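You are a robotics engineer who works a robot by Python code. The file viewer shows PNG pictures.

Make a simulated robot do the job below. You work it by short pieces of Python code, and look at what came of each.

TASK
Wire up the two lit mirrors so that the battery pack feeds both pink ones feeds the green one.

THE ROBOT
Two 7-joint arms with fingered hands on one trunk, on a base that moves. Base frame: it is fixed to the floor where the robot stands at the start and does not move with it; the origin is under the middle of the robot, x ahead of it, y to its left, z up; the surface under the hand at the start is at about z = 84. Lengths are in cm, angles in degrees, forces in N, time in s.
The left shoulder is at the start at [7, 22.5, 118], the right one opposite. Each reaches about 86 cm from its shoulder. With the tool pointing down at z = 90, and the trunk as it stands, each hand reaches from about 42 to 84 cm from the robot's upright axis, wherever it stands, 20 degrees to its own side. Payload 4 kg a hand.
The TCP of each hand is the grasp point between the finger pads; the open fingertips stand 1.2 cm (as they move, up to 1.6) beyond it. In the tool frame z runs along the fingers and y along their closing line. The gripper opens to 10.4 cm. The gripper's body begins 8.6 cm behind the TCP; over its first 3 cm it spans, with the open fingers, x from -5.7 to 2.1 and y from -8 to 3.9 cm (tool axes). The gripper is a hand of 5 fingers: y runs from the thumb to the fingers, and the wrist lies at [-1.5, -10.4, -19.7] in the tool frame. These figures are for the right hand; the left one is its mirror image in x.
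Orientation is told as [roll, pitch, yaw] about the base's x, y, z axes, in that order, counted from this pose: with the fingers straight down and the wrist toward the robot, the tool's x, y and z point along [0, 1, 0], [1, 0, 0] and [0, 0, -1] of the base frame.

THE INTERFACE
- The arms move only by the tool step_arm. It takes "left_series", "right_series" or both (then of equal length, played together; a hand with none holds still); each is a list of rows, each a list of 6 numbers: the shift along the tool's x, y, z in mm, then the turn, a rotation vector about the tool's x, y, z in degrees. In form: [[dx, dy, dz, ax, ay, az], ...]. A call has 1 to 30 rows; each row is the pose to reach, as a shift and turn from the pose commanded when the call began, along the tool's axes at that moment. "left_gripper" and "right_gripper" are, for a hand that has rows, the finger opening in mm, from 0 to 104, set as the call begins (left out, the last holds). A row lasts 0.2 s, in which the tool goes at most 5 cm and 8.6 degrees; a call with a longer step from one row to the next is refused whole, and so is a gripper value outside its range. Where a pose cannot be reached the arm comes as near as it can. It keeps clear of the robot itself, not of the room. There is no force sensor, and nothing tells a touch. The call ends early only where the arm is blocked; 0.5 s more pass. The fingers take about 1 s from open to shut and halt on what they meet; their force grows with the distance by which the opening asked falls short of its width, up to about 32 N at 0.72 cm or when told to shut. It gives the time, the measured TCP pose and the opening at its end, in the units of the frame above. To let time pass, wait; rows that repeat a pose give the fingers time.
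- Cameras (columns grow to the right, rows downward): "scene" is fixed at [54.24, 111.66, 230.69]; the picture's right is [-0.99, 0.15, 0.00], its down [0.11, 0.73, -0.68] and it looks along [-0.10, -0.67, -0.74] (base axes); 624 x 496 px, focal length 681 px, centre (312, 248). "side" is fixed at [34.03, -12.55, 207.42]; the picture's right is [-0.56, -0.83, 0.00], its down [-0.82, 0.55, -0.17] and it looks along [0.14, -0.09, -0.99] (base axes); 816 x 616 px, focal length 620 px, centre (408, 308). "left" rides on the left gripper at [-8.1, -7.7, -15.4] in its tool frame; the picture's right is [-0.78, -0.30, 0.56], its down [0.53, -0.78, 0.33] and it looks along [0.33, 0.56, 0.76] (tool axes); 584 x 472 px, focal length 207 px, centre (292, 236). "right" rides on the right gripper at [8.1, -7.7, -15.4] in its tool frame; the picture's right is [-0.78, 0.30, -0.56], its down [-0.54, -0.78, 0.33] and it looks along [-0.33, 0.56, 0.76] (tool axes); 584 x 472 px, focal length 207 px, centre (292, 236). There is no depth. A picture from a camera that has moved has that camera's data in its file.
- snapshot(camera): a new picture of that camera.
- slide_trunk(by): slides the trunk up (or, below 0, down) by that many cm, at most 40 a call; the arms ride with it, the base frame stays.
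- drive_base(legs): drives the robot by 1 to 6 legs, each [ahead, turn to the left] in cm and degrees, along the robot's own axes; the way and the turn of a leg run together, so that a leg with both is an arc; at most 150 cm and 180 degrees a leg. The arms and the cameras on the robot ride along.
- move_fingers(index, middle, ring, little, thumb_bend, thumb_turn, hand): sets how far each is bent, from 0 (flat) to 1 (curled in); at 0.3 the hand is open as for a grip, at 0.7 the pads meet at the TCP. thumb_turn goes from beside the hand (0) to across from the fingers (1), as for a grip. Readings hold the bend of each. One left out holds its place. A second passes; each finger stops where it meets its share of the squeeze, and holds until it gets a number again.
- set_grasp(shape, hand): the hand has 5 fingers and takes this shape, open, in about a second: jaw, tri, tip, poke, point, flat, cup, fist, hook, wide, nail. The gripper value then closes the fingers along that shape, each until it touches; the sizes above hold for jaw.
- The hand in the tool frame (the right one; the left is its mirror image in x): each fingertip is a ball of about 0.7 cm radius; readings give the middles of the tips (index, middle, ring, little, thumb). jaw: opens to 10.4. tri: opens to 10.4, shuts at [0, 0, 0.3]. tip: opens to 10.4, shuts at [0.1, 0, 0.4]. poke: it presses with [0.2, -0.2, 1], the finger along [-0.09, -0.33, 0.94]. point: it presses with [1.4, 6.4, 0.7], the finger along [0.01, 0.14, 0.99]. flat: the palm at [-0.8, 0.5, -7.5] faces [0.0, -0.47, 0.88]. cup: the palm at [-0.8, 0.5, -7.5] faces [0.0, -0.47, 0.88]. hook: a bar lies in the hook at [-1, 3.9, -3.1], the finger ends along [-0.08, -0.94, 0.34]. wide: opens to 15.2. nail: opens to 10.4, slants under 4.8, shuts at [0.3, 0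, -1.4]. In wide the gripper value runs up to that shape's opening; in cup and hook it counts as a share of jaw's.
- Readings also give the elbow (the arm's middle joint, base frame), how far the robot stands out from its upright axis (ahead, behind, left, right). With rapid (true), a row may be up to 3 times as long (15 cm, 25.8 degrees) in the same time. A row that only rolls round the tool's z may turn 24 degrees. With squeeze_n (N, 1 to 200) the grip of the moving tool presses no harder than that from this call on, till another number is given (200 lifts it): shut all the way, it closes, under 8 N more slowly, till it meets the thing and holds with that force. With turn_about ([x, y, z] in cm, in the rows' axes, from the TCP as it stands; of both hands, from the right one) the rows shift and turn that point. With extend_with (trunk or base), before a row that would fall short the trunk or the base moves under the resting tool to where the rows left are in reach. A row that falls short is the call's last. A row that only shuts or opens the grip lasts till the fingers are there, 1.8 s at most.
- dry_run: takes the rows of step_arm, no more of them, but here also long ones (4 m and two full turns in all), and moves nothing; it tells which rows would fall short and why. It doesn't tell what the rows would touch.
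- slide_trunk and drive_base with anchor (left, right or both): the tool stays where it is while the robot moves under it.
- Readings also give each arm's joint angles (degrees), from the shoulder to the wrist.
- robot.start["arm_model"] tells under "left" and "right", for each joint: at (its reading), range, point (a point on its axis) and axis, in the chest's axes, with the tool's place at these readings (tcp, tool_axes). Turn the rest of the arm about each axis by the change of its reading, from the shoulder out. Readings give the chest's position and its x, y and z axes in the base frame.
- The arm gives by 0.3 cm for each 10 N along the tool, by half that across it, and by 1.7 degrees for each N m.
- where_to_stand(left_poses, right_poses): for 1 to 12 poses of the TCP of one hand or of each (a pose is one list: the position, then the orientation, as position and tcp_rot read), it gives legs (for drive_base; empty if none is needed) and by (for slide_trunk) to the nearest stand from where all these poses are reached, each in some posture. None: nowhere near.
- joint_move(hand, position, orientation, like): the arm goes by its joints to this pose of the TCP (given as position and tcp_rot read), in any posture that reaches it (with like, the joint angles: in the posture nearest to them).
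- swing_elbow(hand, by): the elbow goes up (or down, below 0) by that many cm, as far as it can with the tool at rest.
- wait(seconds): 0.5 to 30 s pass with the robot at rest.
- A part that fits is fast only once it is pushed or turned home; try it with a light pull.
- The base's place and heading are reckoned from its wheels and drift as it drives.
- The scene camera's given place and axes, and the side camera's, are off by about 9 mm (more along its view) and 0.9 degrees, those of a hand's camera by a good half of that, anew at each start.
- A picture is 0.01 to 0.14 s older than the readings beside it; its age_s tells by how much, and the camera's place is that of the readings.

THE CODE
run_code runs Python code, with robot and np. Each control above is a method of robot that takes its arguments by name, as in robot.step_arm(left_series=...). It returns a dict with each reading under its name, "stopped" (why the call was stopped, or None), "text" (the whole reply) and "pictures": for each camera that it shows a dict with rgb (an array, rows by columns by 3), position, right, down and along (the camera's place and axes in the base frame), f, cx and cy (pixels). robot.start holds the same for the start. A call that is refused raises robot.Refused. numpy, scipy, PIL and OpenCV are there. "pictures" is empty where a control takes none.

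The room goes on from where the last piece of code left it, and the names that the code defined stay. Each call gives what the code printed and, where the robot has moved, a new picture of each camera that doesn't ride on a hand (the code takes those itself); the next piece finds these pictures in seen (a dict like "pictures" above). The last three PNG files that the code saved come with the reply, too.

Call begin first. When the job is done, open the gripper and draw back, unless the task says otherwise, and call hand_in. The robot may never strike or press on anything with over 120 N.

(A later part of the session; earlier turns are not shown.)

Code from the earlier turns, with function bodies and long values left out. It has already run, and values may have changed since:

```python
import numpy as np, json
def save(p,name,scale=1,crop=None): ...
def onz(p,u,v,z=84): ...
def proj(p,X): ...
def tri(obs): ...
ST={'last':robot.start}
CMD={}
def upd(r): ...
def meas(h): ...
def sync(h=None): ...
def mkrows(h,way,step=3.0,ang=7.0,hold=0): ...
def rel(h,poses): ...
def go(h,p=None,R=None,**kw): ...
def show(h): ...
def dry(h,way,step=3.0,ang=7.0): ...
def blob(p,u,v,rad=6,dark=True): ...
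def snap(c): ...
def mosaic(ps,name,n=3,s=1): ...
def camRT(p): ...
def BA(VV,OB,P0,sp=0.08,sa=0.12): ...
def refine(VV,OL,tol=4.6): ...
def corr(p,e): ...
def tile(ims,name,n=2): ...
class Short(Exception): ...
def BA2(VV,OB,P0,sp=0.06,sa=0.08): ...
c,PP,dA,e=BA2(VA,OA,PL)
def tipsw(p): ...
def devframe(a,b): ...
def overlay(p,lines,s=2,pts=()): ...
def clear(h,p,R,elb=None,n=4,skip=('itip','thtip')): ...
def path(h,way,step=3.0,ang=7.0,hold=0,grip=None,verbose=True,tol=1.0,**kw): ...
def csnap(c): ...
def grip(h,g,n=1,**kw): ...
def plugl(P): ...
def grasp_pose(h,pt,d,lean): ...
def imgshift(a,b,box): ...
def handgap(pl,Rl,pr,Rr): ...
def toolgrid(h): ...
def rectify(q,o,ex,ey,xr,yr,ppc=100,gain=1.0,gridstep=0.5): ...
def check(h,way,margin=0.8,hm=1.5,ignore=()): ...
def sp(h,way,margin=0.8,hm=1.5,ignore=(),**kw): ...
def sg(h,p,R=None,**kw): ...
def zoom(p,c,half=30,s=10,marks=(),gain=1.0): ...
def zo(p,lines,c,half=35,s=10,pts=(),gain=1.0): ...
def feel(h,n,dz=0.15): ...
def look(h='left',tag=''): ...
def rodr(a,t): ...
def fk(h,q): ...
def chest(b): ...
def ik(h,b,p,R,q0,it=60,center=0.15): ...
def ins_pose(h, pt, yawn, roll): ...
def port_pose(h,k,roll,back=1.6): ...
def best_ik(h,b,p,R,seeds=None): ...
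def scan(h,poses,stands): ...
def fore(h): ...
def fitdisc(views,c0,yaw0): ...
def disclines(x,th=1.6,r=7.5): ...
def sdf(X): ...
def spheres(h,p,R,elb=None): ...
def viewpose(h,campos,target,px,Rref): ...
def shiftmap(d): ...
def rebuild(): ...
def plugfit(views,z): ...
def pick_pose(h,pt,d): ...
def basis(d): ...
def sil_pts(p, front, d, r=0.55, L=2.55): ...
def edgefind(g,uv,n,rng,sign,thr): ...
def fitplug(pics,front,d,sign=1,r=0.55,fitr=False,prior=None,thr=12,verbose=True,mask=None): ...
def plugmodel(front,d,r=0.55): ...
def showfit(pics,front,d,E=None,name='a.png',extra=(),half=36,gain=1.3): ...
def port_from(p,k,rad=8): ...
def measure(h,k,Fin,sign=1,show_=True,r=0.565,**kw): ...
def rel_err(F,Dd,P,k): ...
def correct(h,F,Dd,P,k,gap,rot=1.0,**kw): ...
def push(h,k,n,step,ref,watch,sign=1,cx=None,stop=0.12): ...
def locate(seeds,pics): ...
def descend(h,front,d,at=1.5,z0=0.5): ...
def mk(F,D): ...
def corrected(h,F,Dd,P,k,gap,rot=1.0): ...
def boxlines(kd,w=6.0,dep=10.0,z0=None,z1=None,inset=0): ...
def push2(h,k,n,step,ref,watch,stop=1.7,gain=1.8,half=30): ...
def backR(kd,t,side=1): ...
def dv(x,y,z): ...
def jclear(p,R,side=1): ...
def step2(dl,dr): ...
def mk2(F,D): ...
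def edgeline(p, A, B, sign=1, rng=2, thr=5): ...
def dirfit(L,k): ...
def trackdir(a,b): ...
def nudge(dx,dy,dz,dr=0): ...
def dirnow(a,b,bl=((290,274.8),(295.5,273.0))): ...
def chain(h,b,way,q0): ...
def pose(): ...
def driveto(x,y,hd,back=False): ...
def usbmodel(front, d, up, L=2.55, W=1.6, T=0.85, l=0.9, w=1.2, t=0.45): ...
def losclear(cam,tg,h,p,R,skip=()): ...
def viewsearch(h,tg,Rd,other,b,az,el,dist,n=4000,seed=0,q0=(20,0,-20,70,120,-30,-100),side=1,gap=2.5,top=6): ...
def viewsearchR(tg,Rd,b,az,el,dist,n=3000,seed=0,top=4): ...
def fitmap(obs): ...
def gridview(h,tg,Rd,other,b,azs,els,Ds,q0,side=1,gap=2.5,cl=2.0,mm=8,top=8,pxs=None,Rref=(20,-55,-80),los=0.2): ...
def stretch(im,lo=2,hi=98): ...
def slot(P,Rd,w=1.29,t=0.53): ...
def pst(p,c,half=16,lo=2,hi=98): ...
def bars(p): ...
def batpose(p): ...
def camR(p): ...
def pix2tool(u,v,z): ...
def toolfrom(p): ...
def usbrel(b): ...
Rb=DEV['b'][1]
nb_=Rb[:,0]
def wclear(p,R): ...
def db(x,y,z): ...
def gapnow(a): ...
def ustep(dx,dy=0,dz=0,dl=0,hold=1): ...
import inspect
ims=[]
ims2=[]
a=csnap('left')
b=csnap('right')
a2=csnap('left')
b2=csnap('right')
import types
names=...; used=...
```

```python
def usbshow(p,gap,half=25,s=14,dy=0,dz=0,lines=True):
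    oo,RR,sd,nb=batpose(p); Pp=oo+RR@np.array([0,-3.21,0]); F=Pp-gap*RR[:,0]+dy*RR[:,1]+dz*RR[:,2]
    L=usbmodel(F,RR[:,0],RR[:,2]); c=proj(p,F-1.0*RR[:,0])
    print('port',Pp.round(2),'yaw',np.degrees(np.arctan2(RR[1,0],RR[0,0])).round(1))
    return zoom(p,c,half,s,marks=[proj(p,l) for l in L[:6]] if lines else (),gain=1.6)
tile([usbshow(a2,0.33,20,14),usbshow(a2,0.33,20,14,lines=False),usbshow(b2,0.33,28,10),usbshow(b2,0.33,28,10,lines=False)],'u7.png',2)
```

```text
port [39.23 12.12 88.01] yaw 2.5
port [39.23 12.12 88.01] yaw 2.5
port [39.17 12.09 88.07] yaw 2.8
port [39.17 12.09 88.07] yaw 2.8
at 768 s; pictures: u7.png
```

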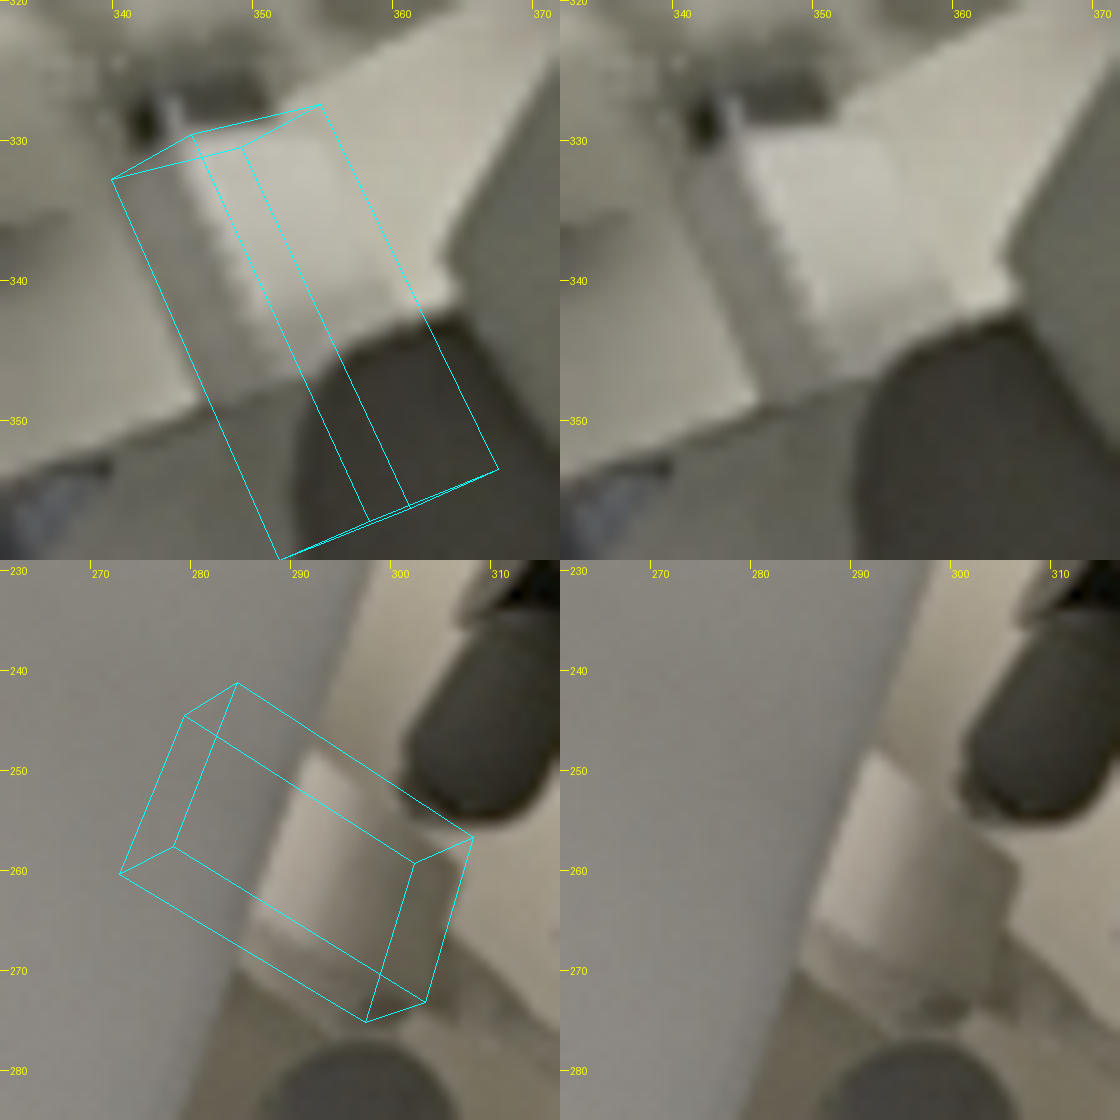

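```python
go('right',np.array([36.58,12.10,86.92]),[0,0,-87.4],verbose=False,hold=1)
show('right')
grip('right',0,3,squeeze_n=8)
grip('right',0,2,squeeze_n=18)
a=csnap('left'); b=csnap('right'); print(gapnow(a), meas('right')[0]-CMD['right'][0])
tile([usbshow(a,0.33,20,14),usbshow(b,0.33,28,10)],'u8.png',2)
```

```text
right p [36.4  11.99 86.87] rpy [-0.1, 0.0, -87.5] err [-0.18 -0.11 -0.05] 0.1 open 2.22 elb [12.95, 2.25, 116.1] q [70.9, 36.1, -95.8, 90.5, 48.1, -100.3, 135.9] t 768.6
0 open 1.21 idx [0.33, 1.3, -1.33] th [0.19, -1.53, -1.48] mid [-0.86, -0.34, -5.91] [0.73, 1.0, 1.0, 1.0, 0.5, 1.0]
0 open 1.11 idx [0.33, 1.3, -1.33] th [0.19, -1.53, -1.48] mid [-0.86, -0.26, -5.81] [0.73, 1.0, 1.0, 1.0, 0.5, 1.0]
(np.float64(0.38), 49) [ 0.    0.03 -0.01]
port [39.24 11.99 88.07] yaw 2.6
port [39.24 12.13 88.16] yaw 2.6
at 772 s; pictures: scene, side, u8.png
```

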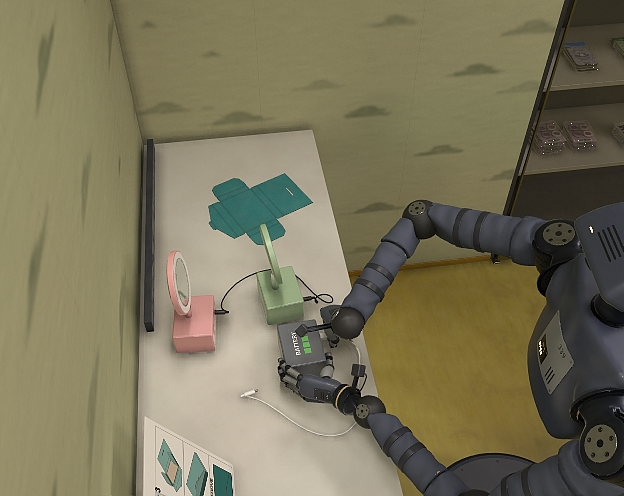

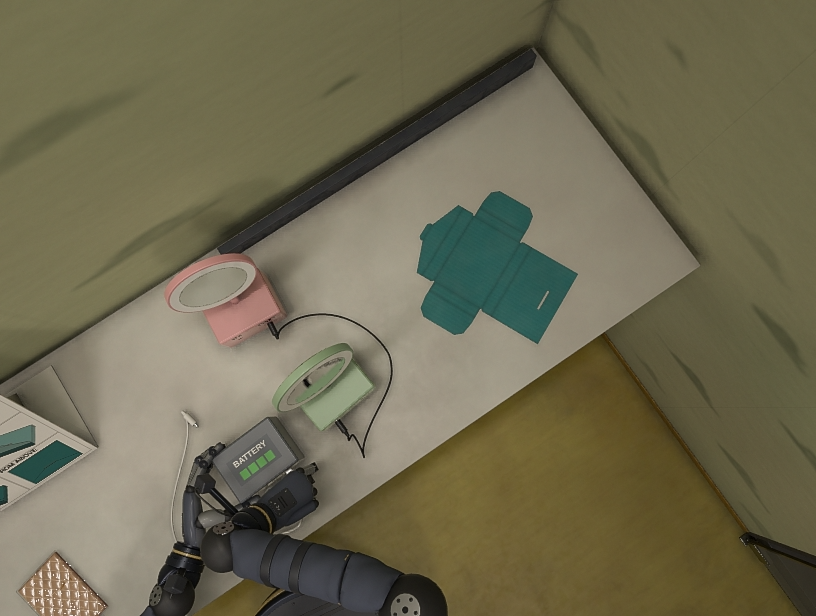

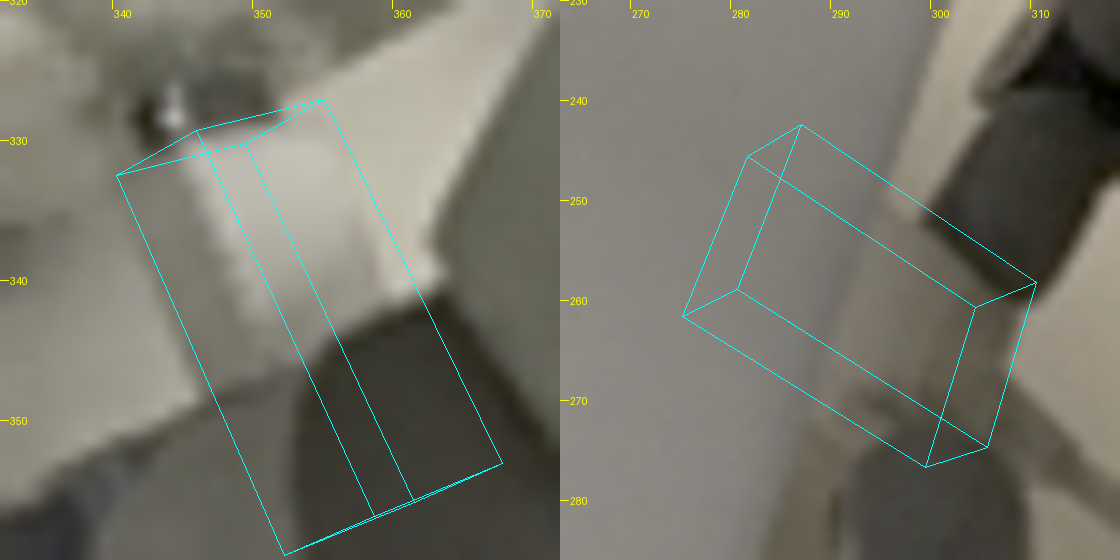

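```python
def ustep2(dx,dy=0,dz=0,dl=0,hold=1,gap=None):
    if dl: go('left',CMD['left'][0]-dl*nb_,verbose=False)
    go('right',CMD['right'][0]+Rb@np.array([dx,dy,dz]),hold=hold,verbose=False); a=csnap('left'); b=csnap('right')
    g=gapnow(a); print((Rb.T@(CMD['right'][0]-PP['bOUT'])).round(2),'lag',Rb.T@(meas('right')[0]-CMD['right'][0]),'GAP',g,'Llag',Rb.T@(meas('left')[0]-CMD['left'][0]),b['tips'][0],b['tips'][4])
    gg=g[0] if gap is None else gap
    ims.append(usbshow(a,gg,18,11)); ims2.append(usbshow(b,gg,22,9)); return a,b
ims=[];ims2=[]
a,b=ustep2(0.1,-0.22,0)
a,b=ustep2(0.2,0,0.08,0.2)
a,b=ustep2(0.2,0,0.08,0.2)
tile(ims+ims2,'u9.png',3)
```

```text
[-2.17 -0.4  -1.13] lag [-0.04  0.17 -0.15] GAP (np.float64(0.38), 46) Llag [0.12 0.27 0.15] [0.33, 1.3, -1.33] [0.1, -1.47, -1.56]
port [39.22 12.03 88.1 ] yaw 2.7
port [39.36 12.17 88.03] yaw 2.7
[-1.97 -0.4  -1.05] lag [-0.42  0.11 -0.17] GAP (np.float64(0.36), 49) Llag [0.27 0.26 0.15] [0.33, 1.3, -1.33] [0.1, -1.47, -1.56]
port [39.2  12.12 88.05] yaw 2.5
port [39.25 12.11 88.04] yaw 2.7
[-1.77 -0.4  -0.97] lag [-0.34  0.04 -0.28] GAP (np.float64(0.3), 43) Llag [0.42 0.28 0.3 ] [0.37, 1.11, -1.29] [0.1, -1.47, -1.56]
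port [39.25 12.01 87.99] yaw 2.8
port [39.31 12.16 88.  ] yaw 2.8
at 775 s; pictures: scene, side, u9.png
```

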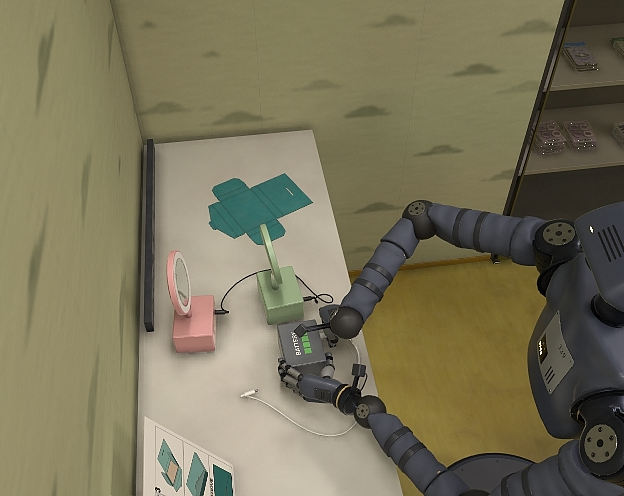

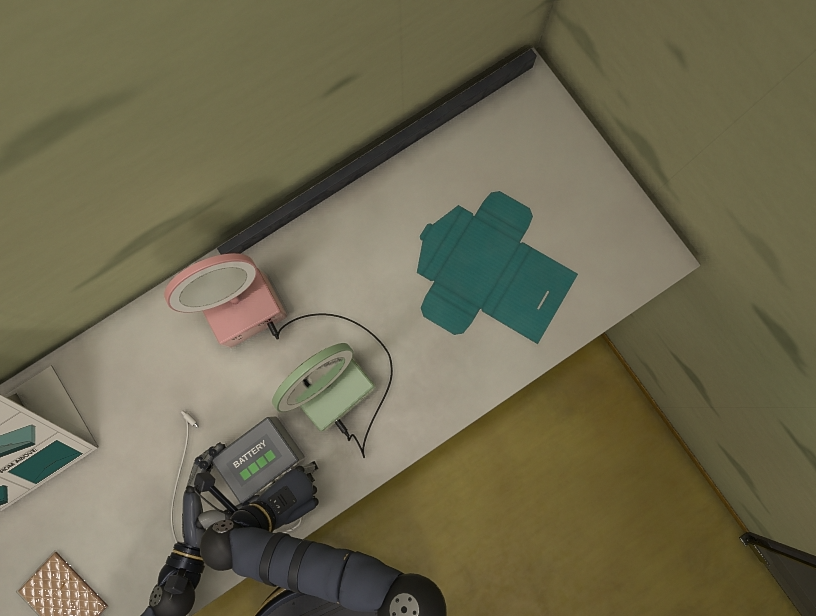

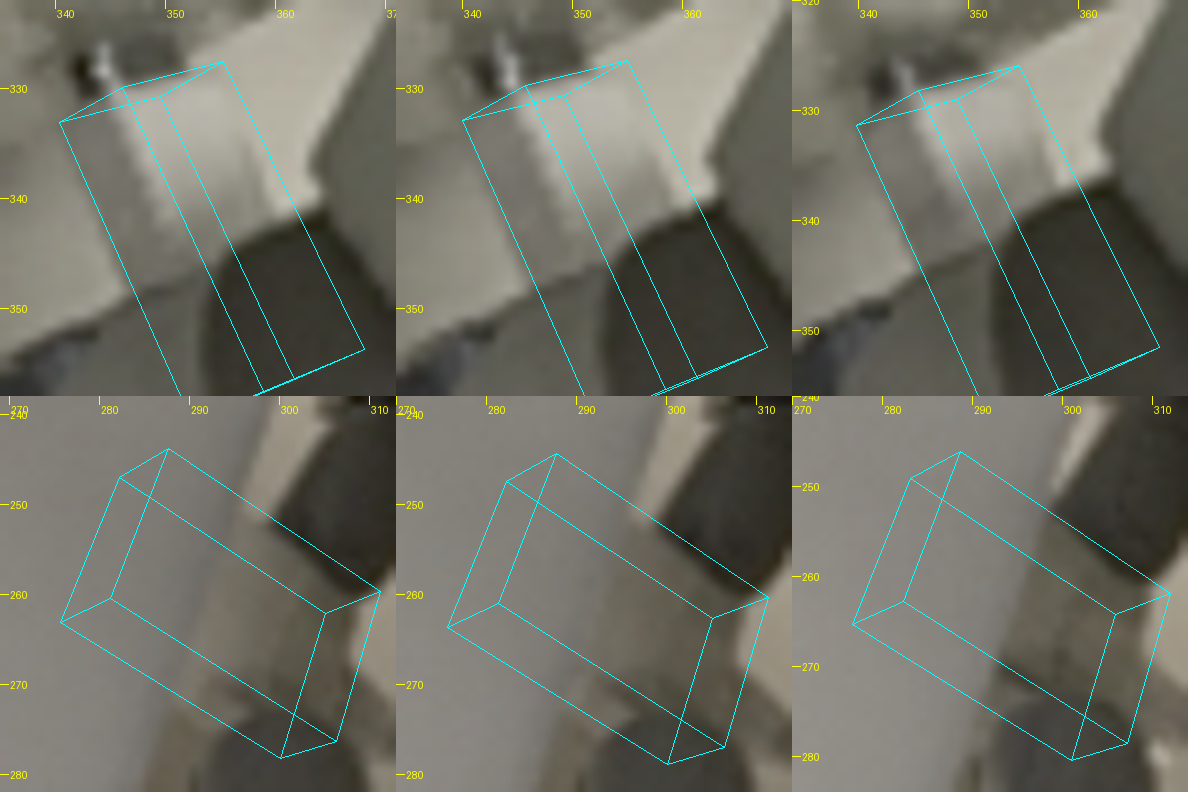

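```python
ims=[];ims2=[]
a,b=ustep2(0.1,-0.18,0,0.05)
a,b=ustep2(0.0,0,0.15,0.0)
a,b=ustep2(0.0,0,-0.3,0.0)
tile(ims+ims2,'u10.png',3)
```

```text
[-1.67 -0.58 -0.97] lag [-0.31  0.19 -0.17] GAP (np.float64(0.28), 46) Llag [0.45 0.28 0.31] [0.37, 1.11, -1.29] [0.1, -1.38, -1.48]
port [39.26 11.99 87.99] yaw 2.7
port [39.25 12.03 87.99] yaw 2.7
[-1.67 -0.58 -0.82] lag [-0.3   0.18 -0.33] GAP (np.float64(0.26), 44) Llag [0.46 0.27 0.31] [0.37, 1.11, -1.29] [0.14, -1.48, -1.49]
port [39.27 11.99 87.98] yaw 2.8
port [39.32 12.17 88.12] yaw 2.8
[-1.67 -0.58 -1.12] lag [-0.4  -0.01 -0.19] GAP (np.float64(0.26), 44) Llag [0.45 0.27 0.31] [0.37, 1.11, -1.29] [0.14, -1.48, -1.49]
port [39.27 11.98 87.98] yaw 2.8
port [39.27 12.14 88.04] yaw 2.8
at 777 s; pictures: scene, side, u10.png
```

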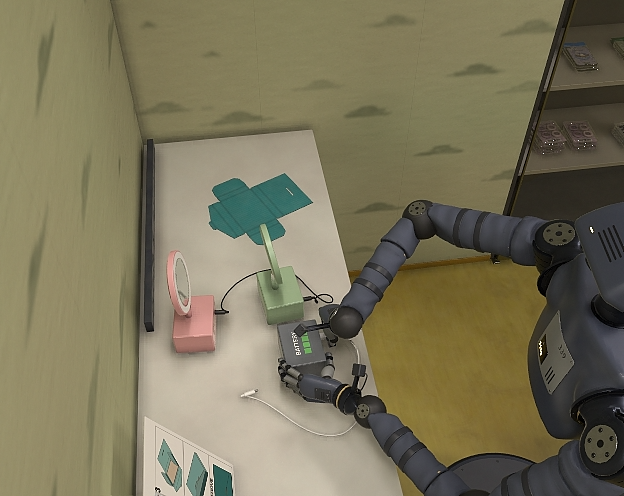

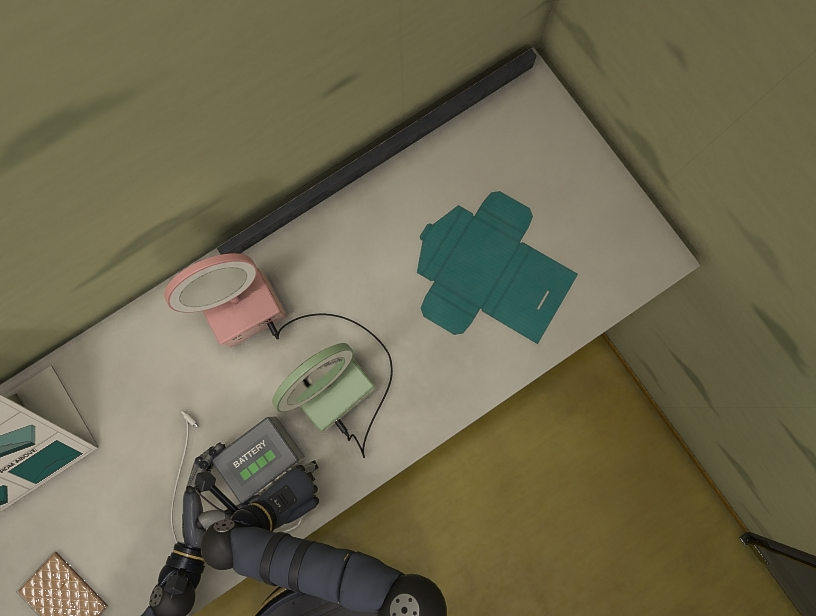

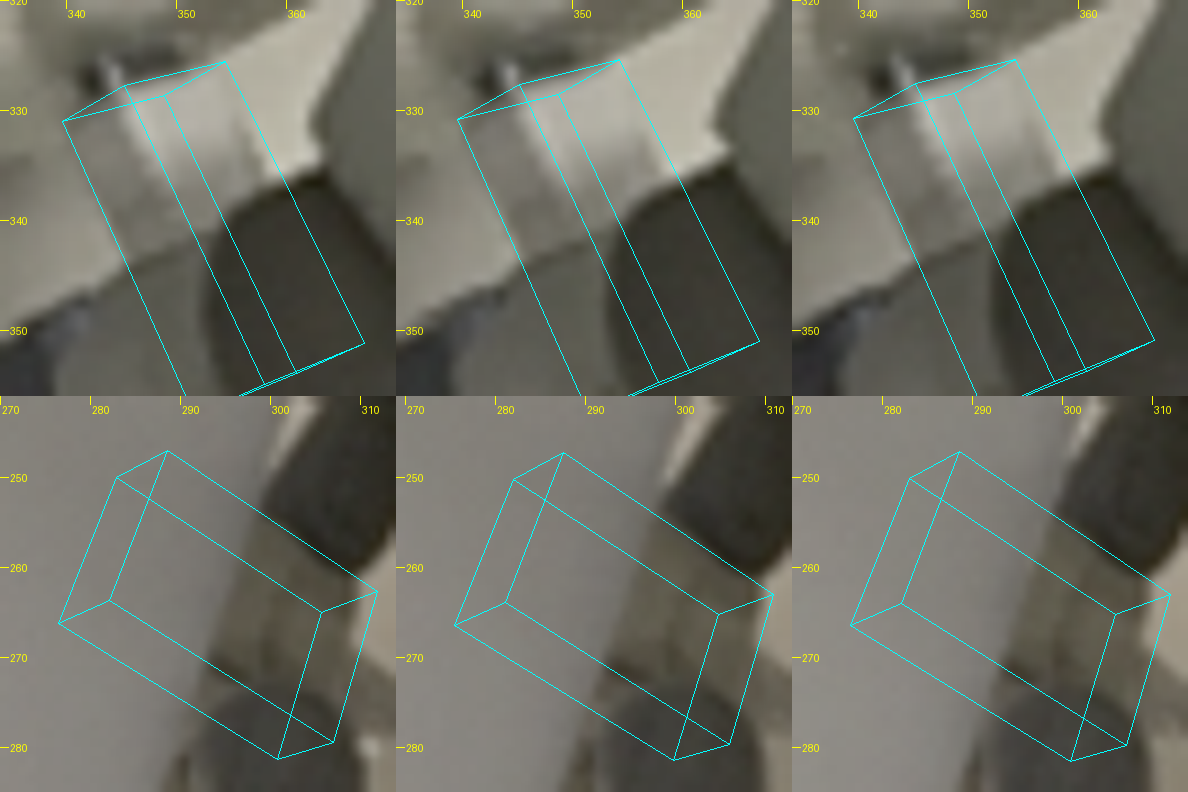

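```python
ims=[];ims2=[]
a,b=ustep2(0.15,0,0.15,0.1)
a,b=ustep2(0.12,-0.05,0.05,0.05)
tile(ims+ims2,'u11.png',2)
```

```text
[-1.52 -0.58 -0.97] lag [-0.51 -0.03 -0.34] GAP (np.float64(0.2), 41) Llag [0.55 0.27 0.19] [0.37, 1.11, -1.29] [0.14, -1.48, -1.49]
port [39.13 12.1  88.01] yaw 2.7
port [39.19 12.14 87.98] yaw 3.0
[-1.4  -0.63 -0.92] lag [-0.57  0.07 -0.29] GAP (np.float64(0.1), 45) Llag [0.56 0.3  0.2 ] [0.37, 1.11, -1.29] [0.13, -1.5, -1.54]
port [39.14 12.09 88.02] yaw 3.2
port [39.24 12.09 87.97] yaw 3.3
at 779 s; pictures: scene, side, u11.png
```

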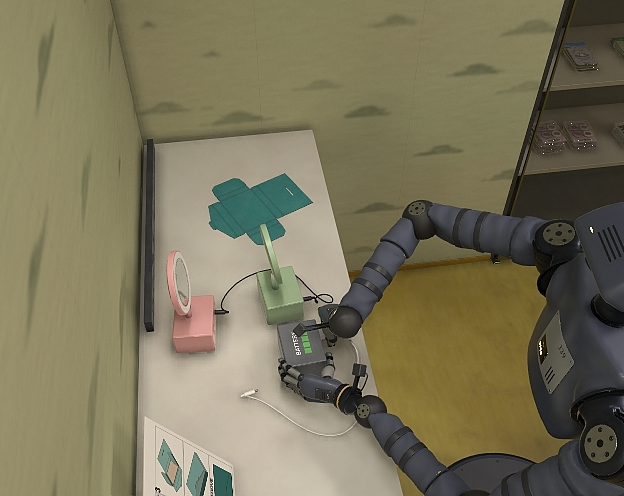

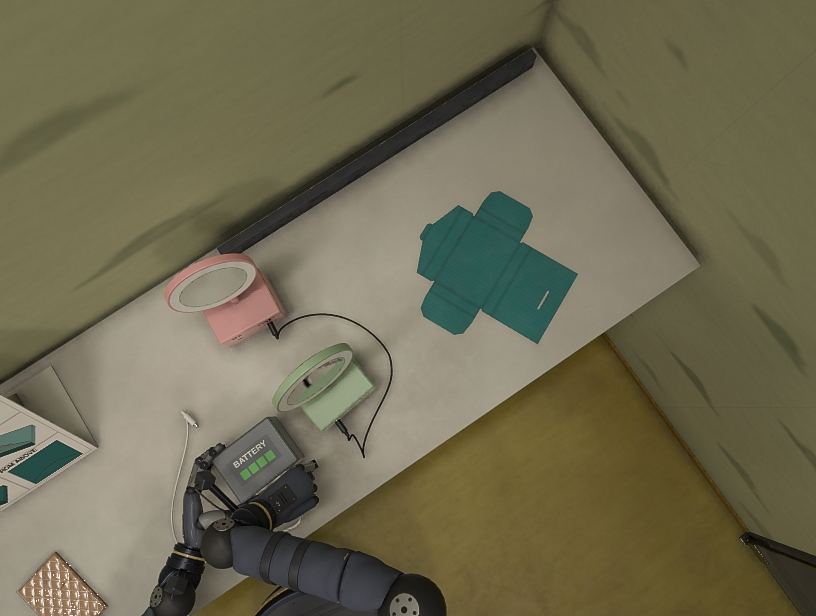

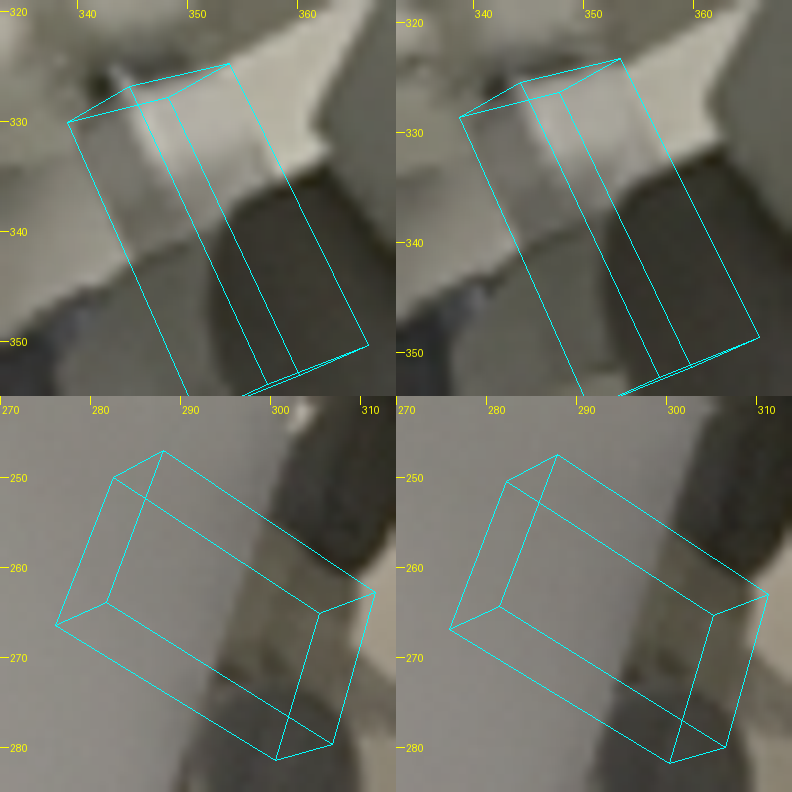

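```python
ims=[];ims2=[]
a,b=ustep2(0.1,0,0,0.05)
a,b=ustep2(0.1,0,0.03,0.05)
tile(ims+[zoom(a,(346,330),18,11,gain=1.6)]+ims2,'u12.png',3)
```

```text
[-1.3  -0.63 -0.92] lag [-0.39  0.09 -0.25] GAP (np.float64(-0.0), 32) Llag [0.61 0.29 0.2 ] [0.37, 1.11, -1.29] [0.13, -1.5, -1.54]
port [39.13 12.11 88.02] yaw 3.1
port [39.29 12.02 88.03] yaw 3.3
[-1.2  -0.63 -0.89] lag [-0.44  0.05 -0.3 ] GAP (np.float64(-0.0), 28) Llag [0.55 0.29 0.29] [0.37, 1.11, -1.29] [0.13, -1.5, -1.54]
port [39.32 11.96 87.94] yaw 3.7
port [39.34 11.99 88.09] yaw 3.7
at 781 s; pictures: scene, side, u12.png
```

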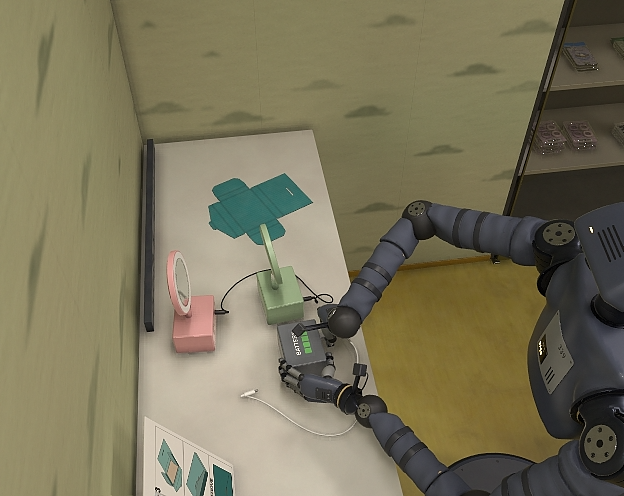

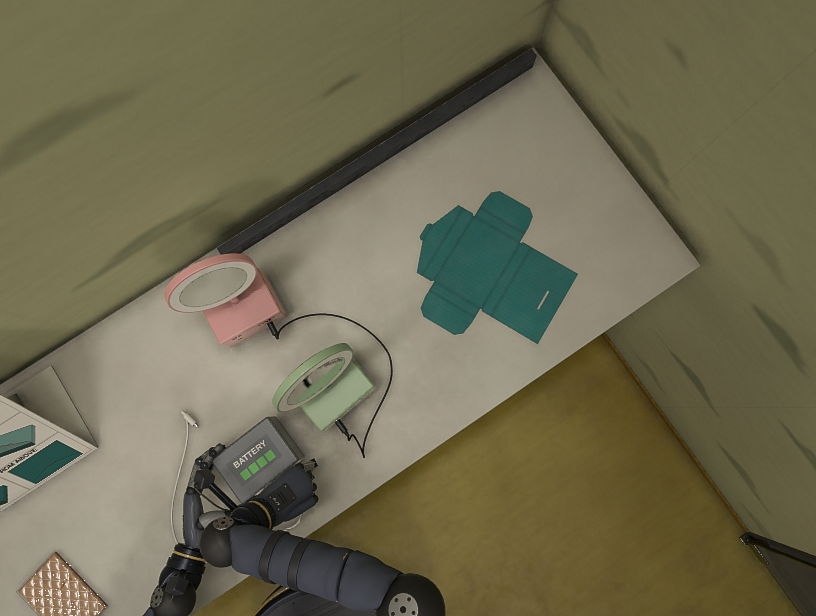

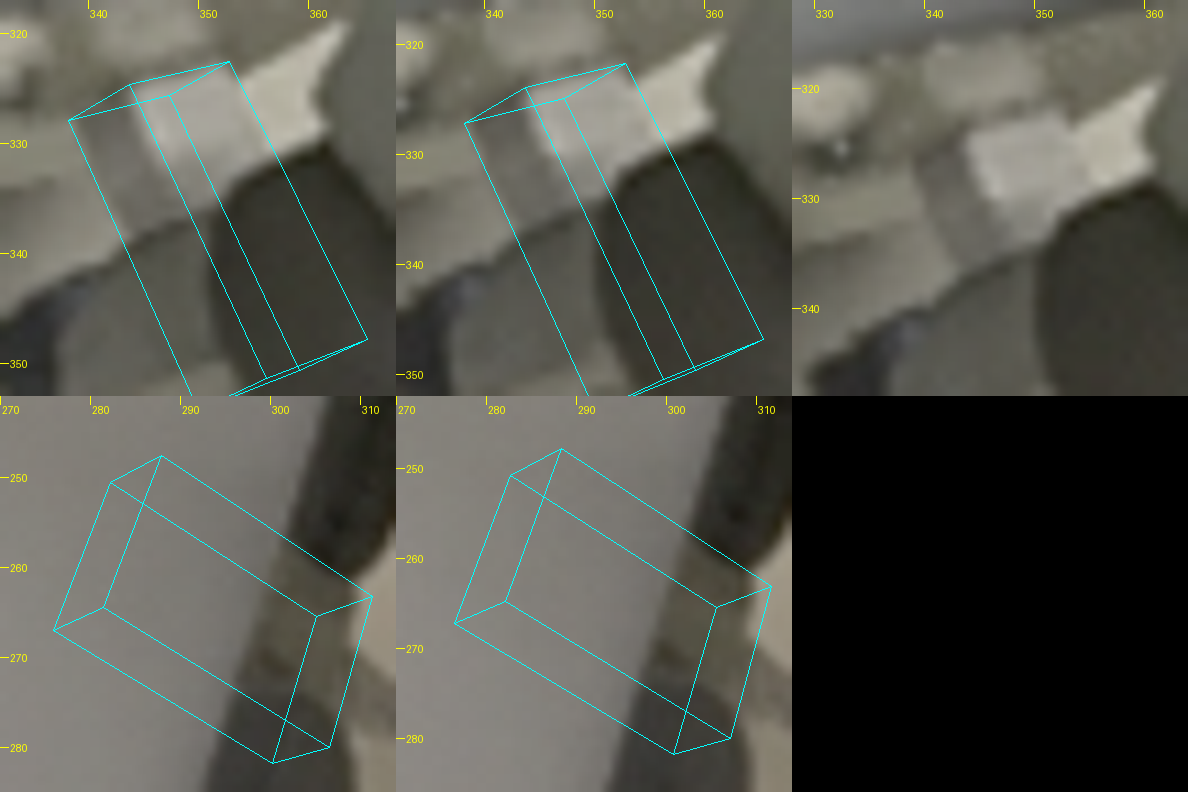

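```python
ims=[];ims2=[]
a,b=ustep2(-0.25,0.03,-0.12,-0.25)
a,b=ustep2(-0.22,0.03,-0.12,-0.25)
a,b=ustep2(-0.15,0.0,-0.03,0)
tile(ims+ims2,'u13.png',3)
```

```text
[-1.45 -0.6  -1.01] lag [-0.2   0.05 -0.18] GAP (np.float64(-0.02), 28) Llag [0.32 0.29 0.31] [0.37, 1.11, -1.29] [0.13, -1.5, -1.54]
port [39.3  12.01 87.96] yaw 3.6
port [39.37 12.09 88.08] yaw 3.8
[-1.67 -0.57 -1.13] lag [-0.12 -0.03 -0.01] GAP (np.float64(-0.0), 30) Llag [0.12 0.29 0.3 ] [0.37, 1.11, -1.29] [0.39, -1.51, -1.53]
port [39.31 11.99 87.96] yaw 3.8
port [39.3  12.08 88.01] yaw 3.8
[-1.82 -0.57 -1.16] lag [-0.09  0.14  0.04] GAP (np.float64(-0.0), 32) Llag [0.13 0.29 0.3 ] [0.37, 1.11, -1.29] [0.39, -1.51, -1.53]
port [39.29 11.82 88.  ] yaw 3.6
port [39.33 12.07 88.1 ] yaw 3.6
at 783 s; pictures: scene, side, u13.png
```

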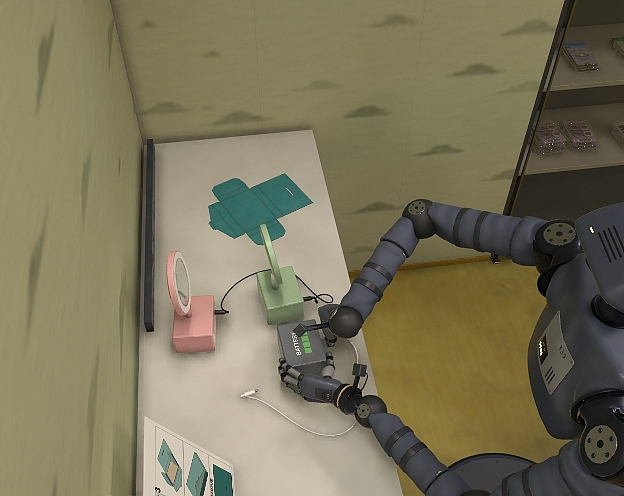

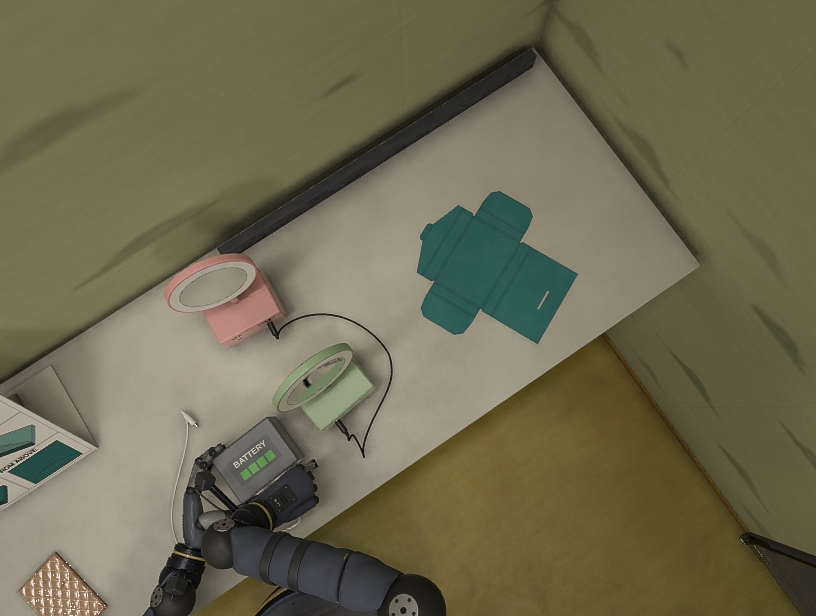

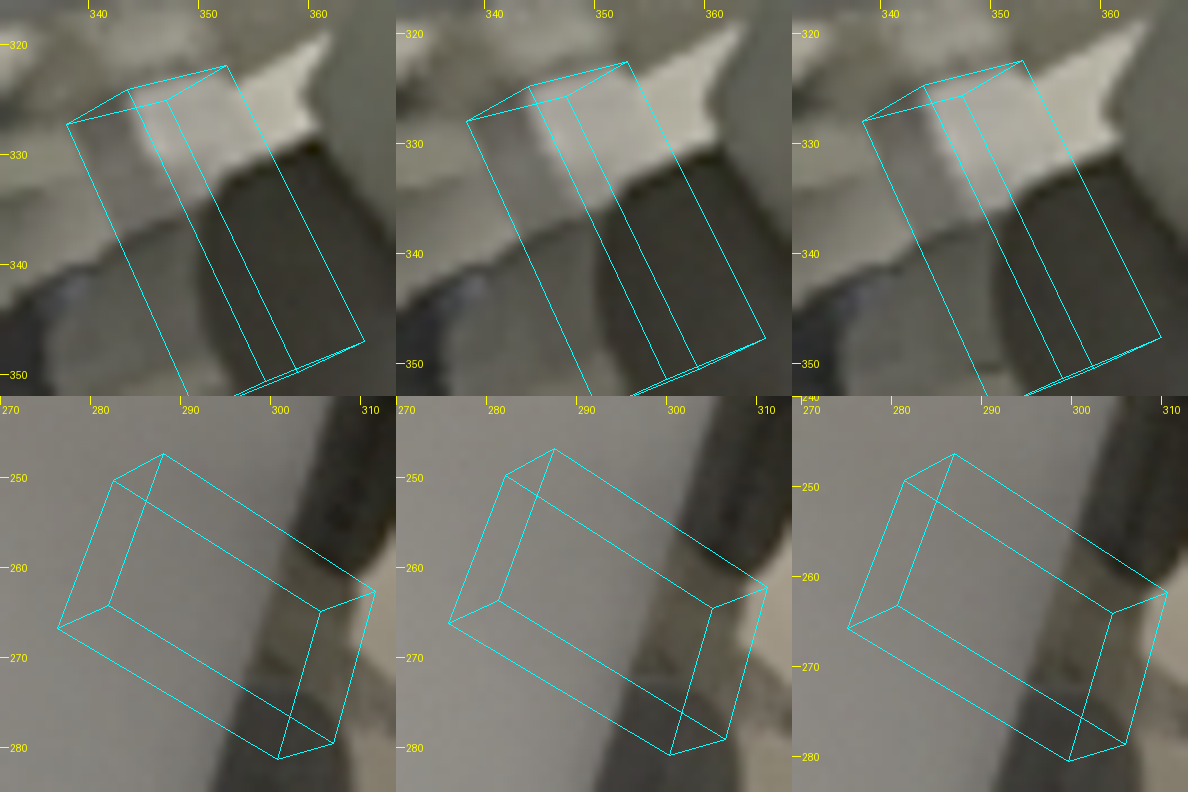

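```python
ims=[];ims2=[]
a,b=ustep2(-0.12,0.0,0,0)
a,b=ustep2(0.12,0.05,0,0)
grip('right',28,3)
go('right',CMD['right'][0]+np.array([-0.8,0,2.5]),step=1.0,verbose=False)
go('right',CMD['right'][0]+np.array([-2.5,0,6]),step=2.0)
a=csnap('left'); b=csnap('right'); print(gapnow(a))
tile(ims+[zoom(a,(350,335),22,9,gain=1.6)],'u14.png',3); save(b,'ub.png')
```

```text
[-1.94 -0.57 -1.16] lag [-0.01  0.15  0.04] GAP (np.float64(-0.0), 32) Llag [0.13 0.29 0.3 ] [0.3, 1.1, -1.28] [0.39, -1.44, -1.47]
port [39.28 11.83 88.  ] yaw 3.6
port [39.32 12.08 88.1 ] yaw 3.6
[-1.82 -0.52 -1.16] lag [-0.12  0.11  0.03] GAP (np.float64(-0.0), 32) Llag [0.13 0.29 0.3 ] [0.35, 1.15, -1.36] [0.39, -1.44, -1.47]
port [39.28 11.83 88.01] yaw 3.6
port [39.33 11.94 88.04] yaw 3.6
28 open 2.91 idx [0.18, 2.17, -1.38] th [0.28, -2.17, -1.5] mid [-0.89, -0.44, -4.82] [0.71, 0.93, 0.95, 0.96, 0.5, 1.0]
right p [33.58 11.69 95.41] rpy [0.0, 0.1, -87.6] err [-0.15 -0.08  0.02] 0.2 open 2.91 elb [11.13, -0.71, 120.29] q [79.3, 42.8, -94.5, 104.0, 55.0, -108.7, 137.2] t 788.6
(np.float64(0.02), 36)
at 789 s; pictures: scene, side, u14.png, ub.png
```

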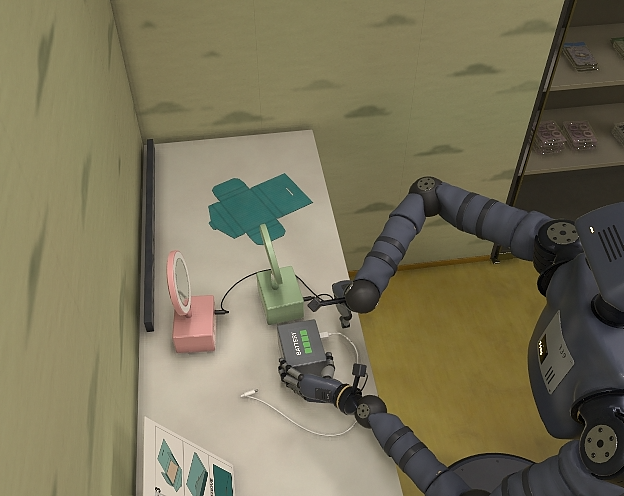

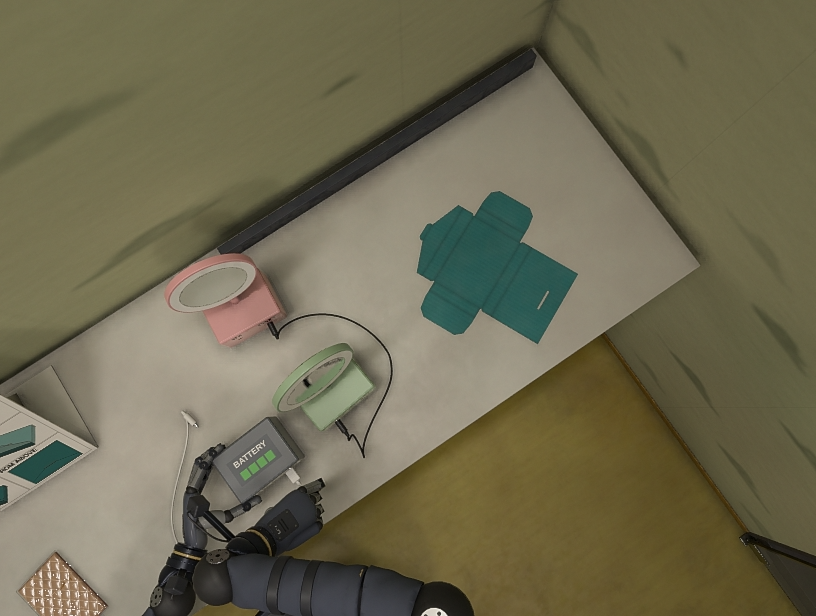

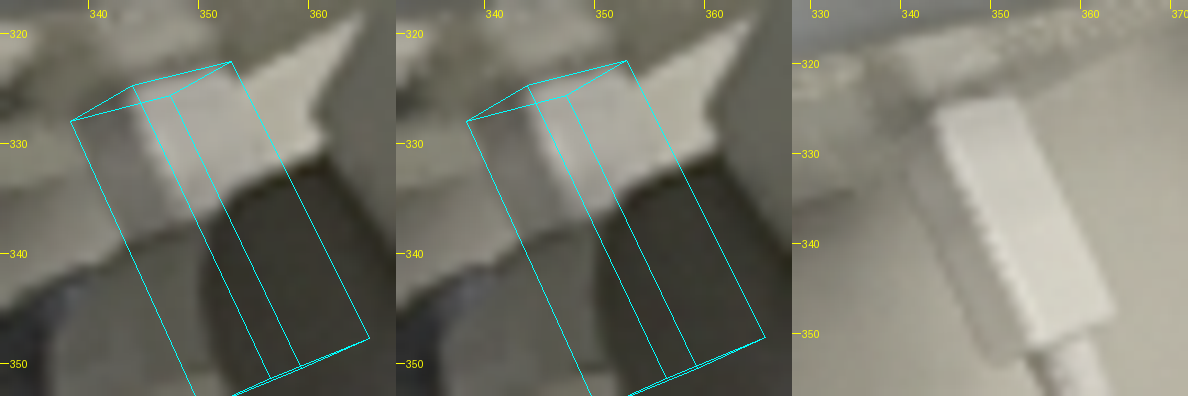

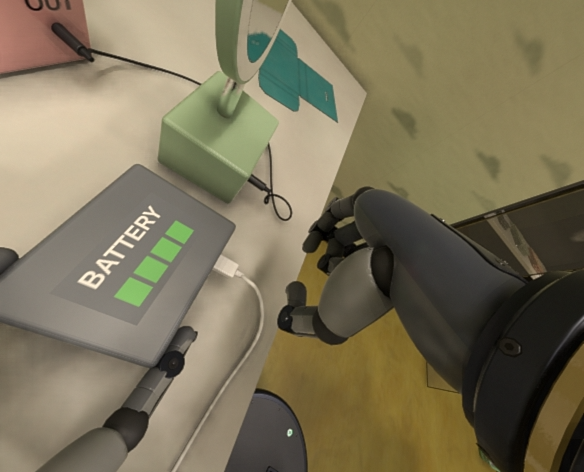

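```python
sync('left')
grip('left',132,5)
z=CMD['left'][1][:,2]
go('left',CMD['left'][0]-6*z+np.array([0,0,0.5]),step=1.5,verbose=False)
go('left',CMD['left'][0]-7*z+np.array([0,0,3]),step=2.5)
a=csnap('left'); save(a,'ua.png'); print(gapnow(a))
```

```text
132 open 13.3 idx [-0.59, 7.26, -0.59] th [0.05, -7.32, -0.69] mid [1.08, 7.33, -0.46] [0.22, 0.22, 0.2, 0.12, 0.0, 1.0]
left p [43.13 31.94 97.5 ] rpy [-71.9, 0.0, 0.7] err [ 0.22 -0.06 -0.38] 1.9 open 13.3 elb [20.09, 79.37, 102.93] q [38.8, 29.6, -65.2, 99.3, -2.3, -24.6, 130.3] t 794.0
Traceback (most recent call last):
  File "code213", line 6, in <module>
    a=csnap('left'); save(a,'ua.png'); print(gapnow(a))
                                             ~~~~~~^^^
  File "code194", line 2, in gapnow
    oo,RR,sd,nb=batpose(a); Pp=oo+RR@np.array([0,-3.21,0]); g=gaussian_filter(a['rgb'].astype(float).mean(2),0.4)
                ~~~~~~~^^^
  File "code183", line 10, in batpose
    s=least_squares(f,np.zeros(6)); return (*un(s.x),np.std(s.fun[:-3])*0.2,len(B))
  File "code183", line 9, in f
    oo,RR=un(x); return np.r_[(proj(p,oo+X@RR.T)-U).ravel()/0.2,x[2]/0.08,x[3:5]/0.004]
                                         ~^~~~~
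ValueError: matmul: Input operand 1 has a mismatch in its core dimension 0, with gufunc signature (n?,k),(k,m?)->(n?,m?) (size 3 is different from 0)
at 794 s; pictures: scene, side, ua.png
```

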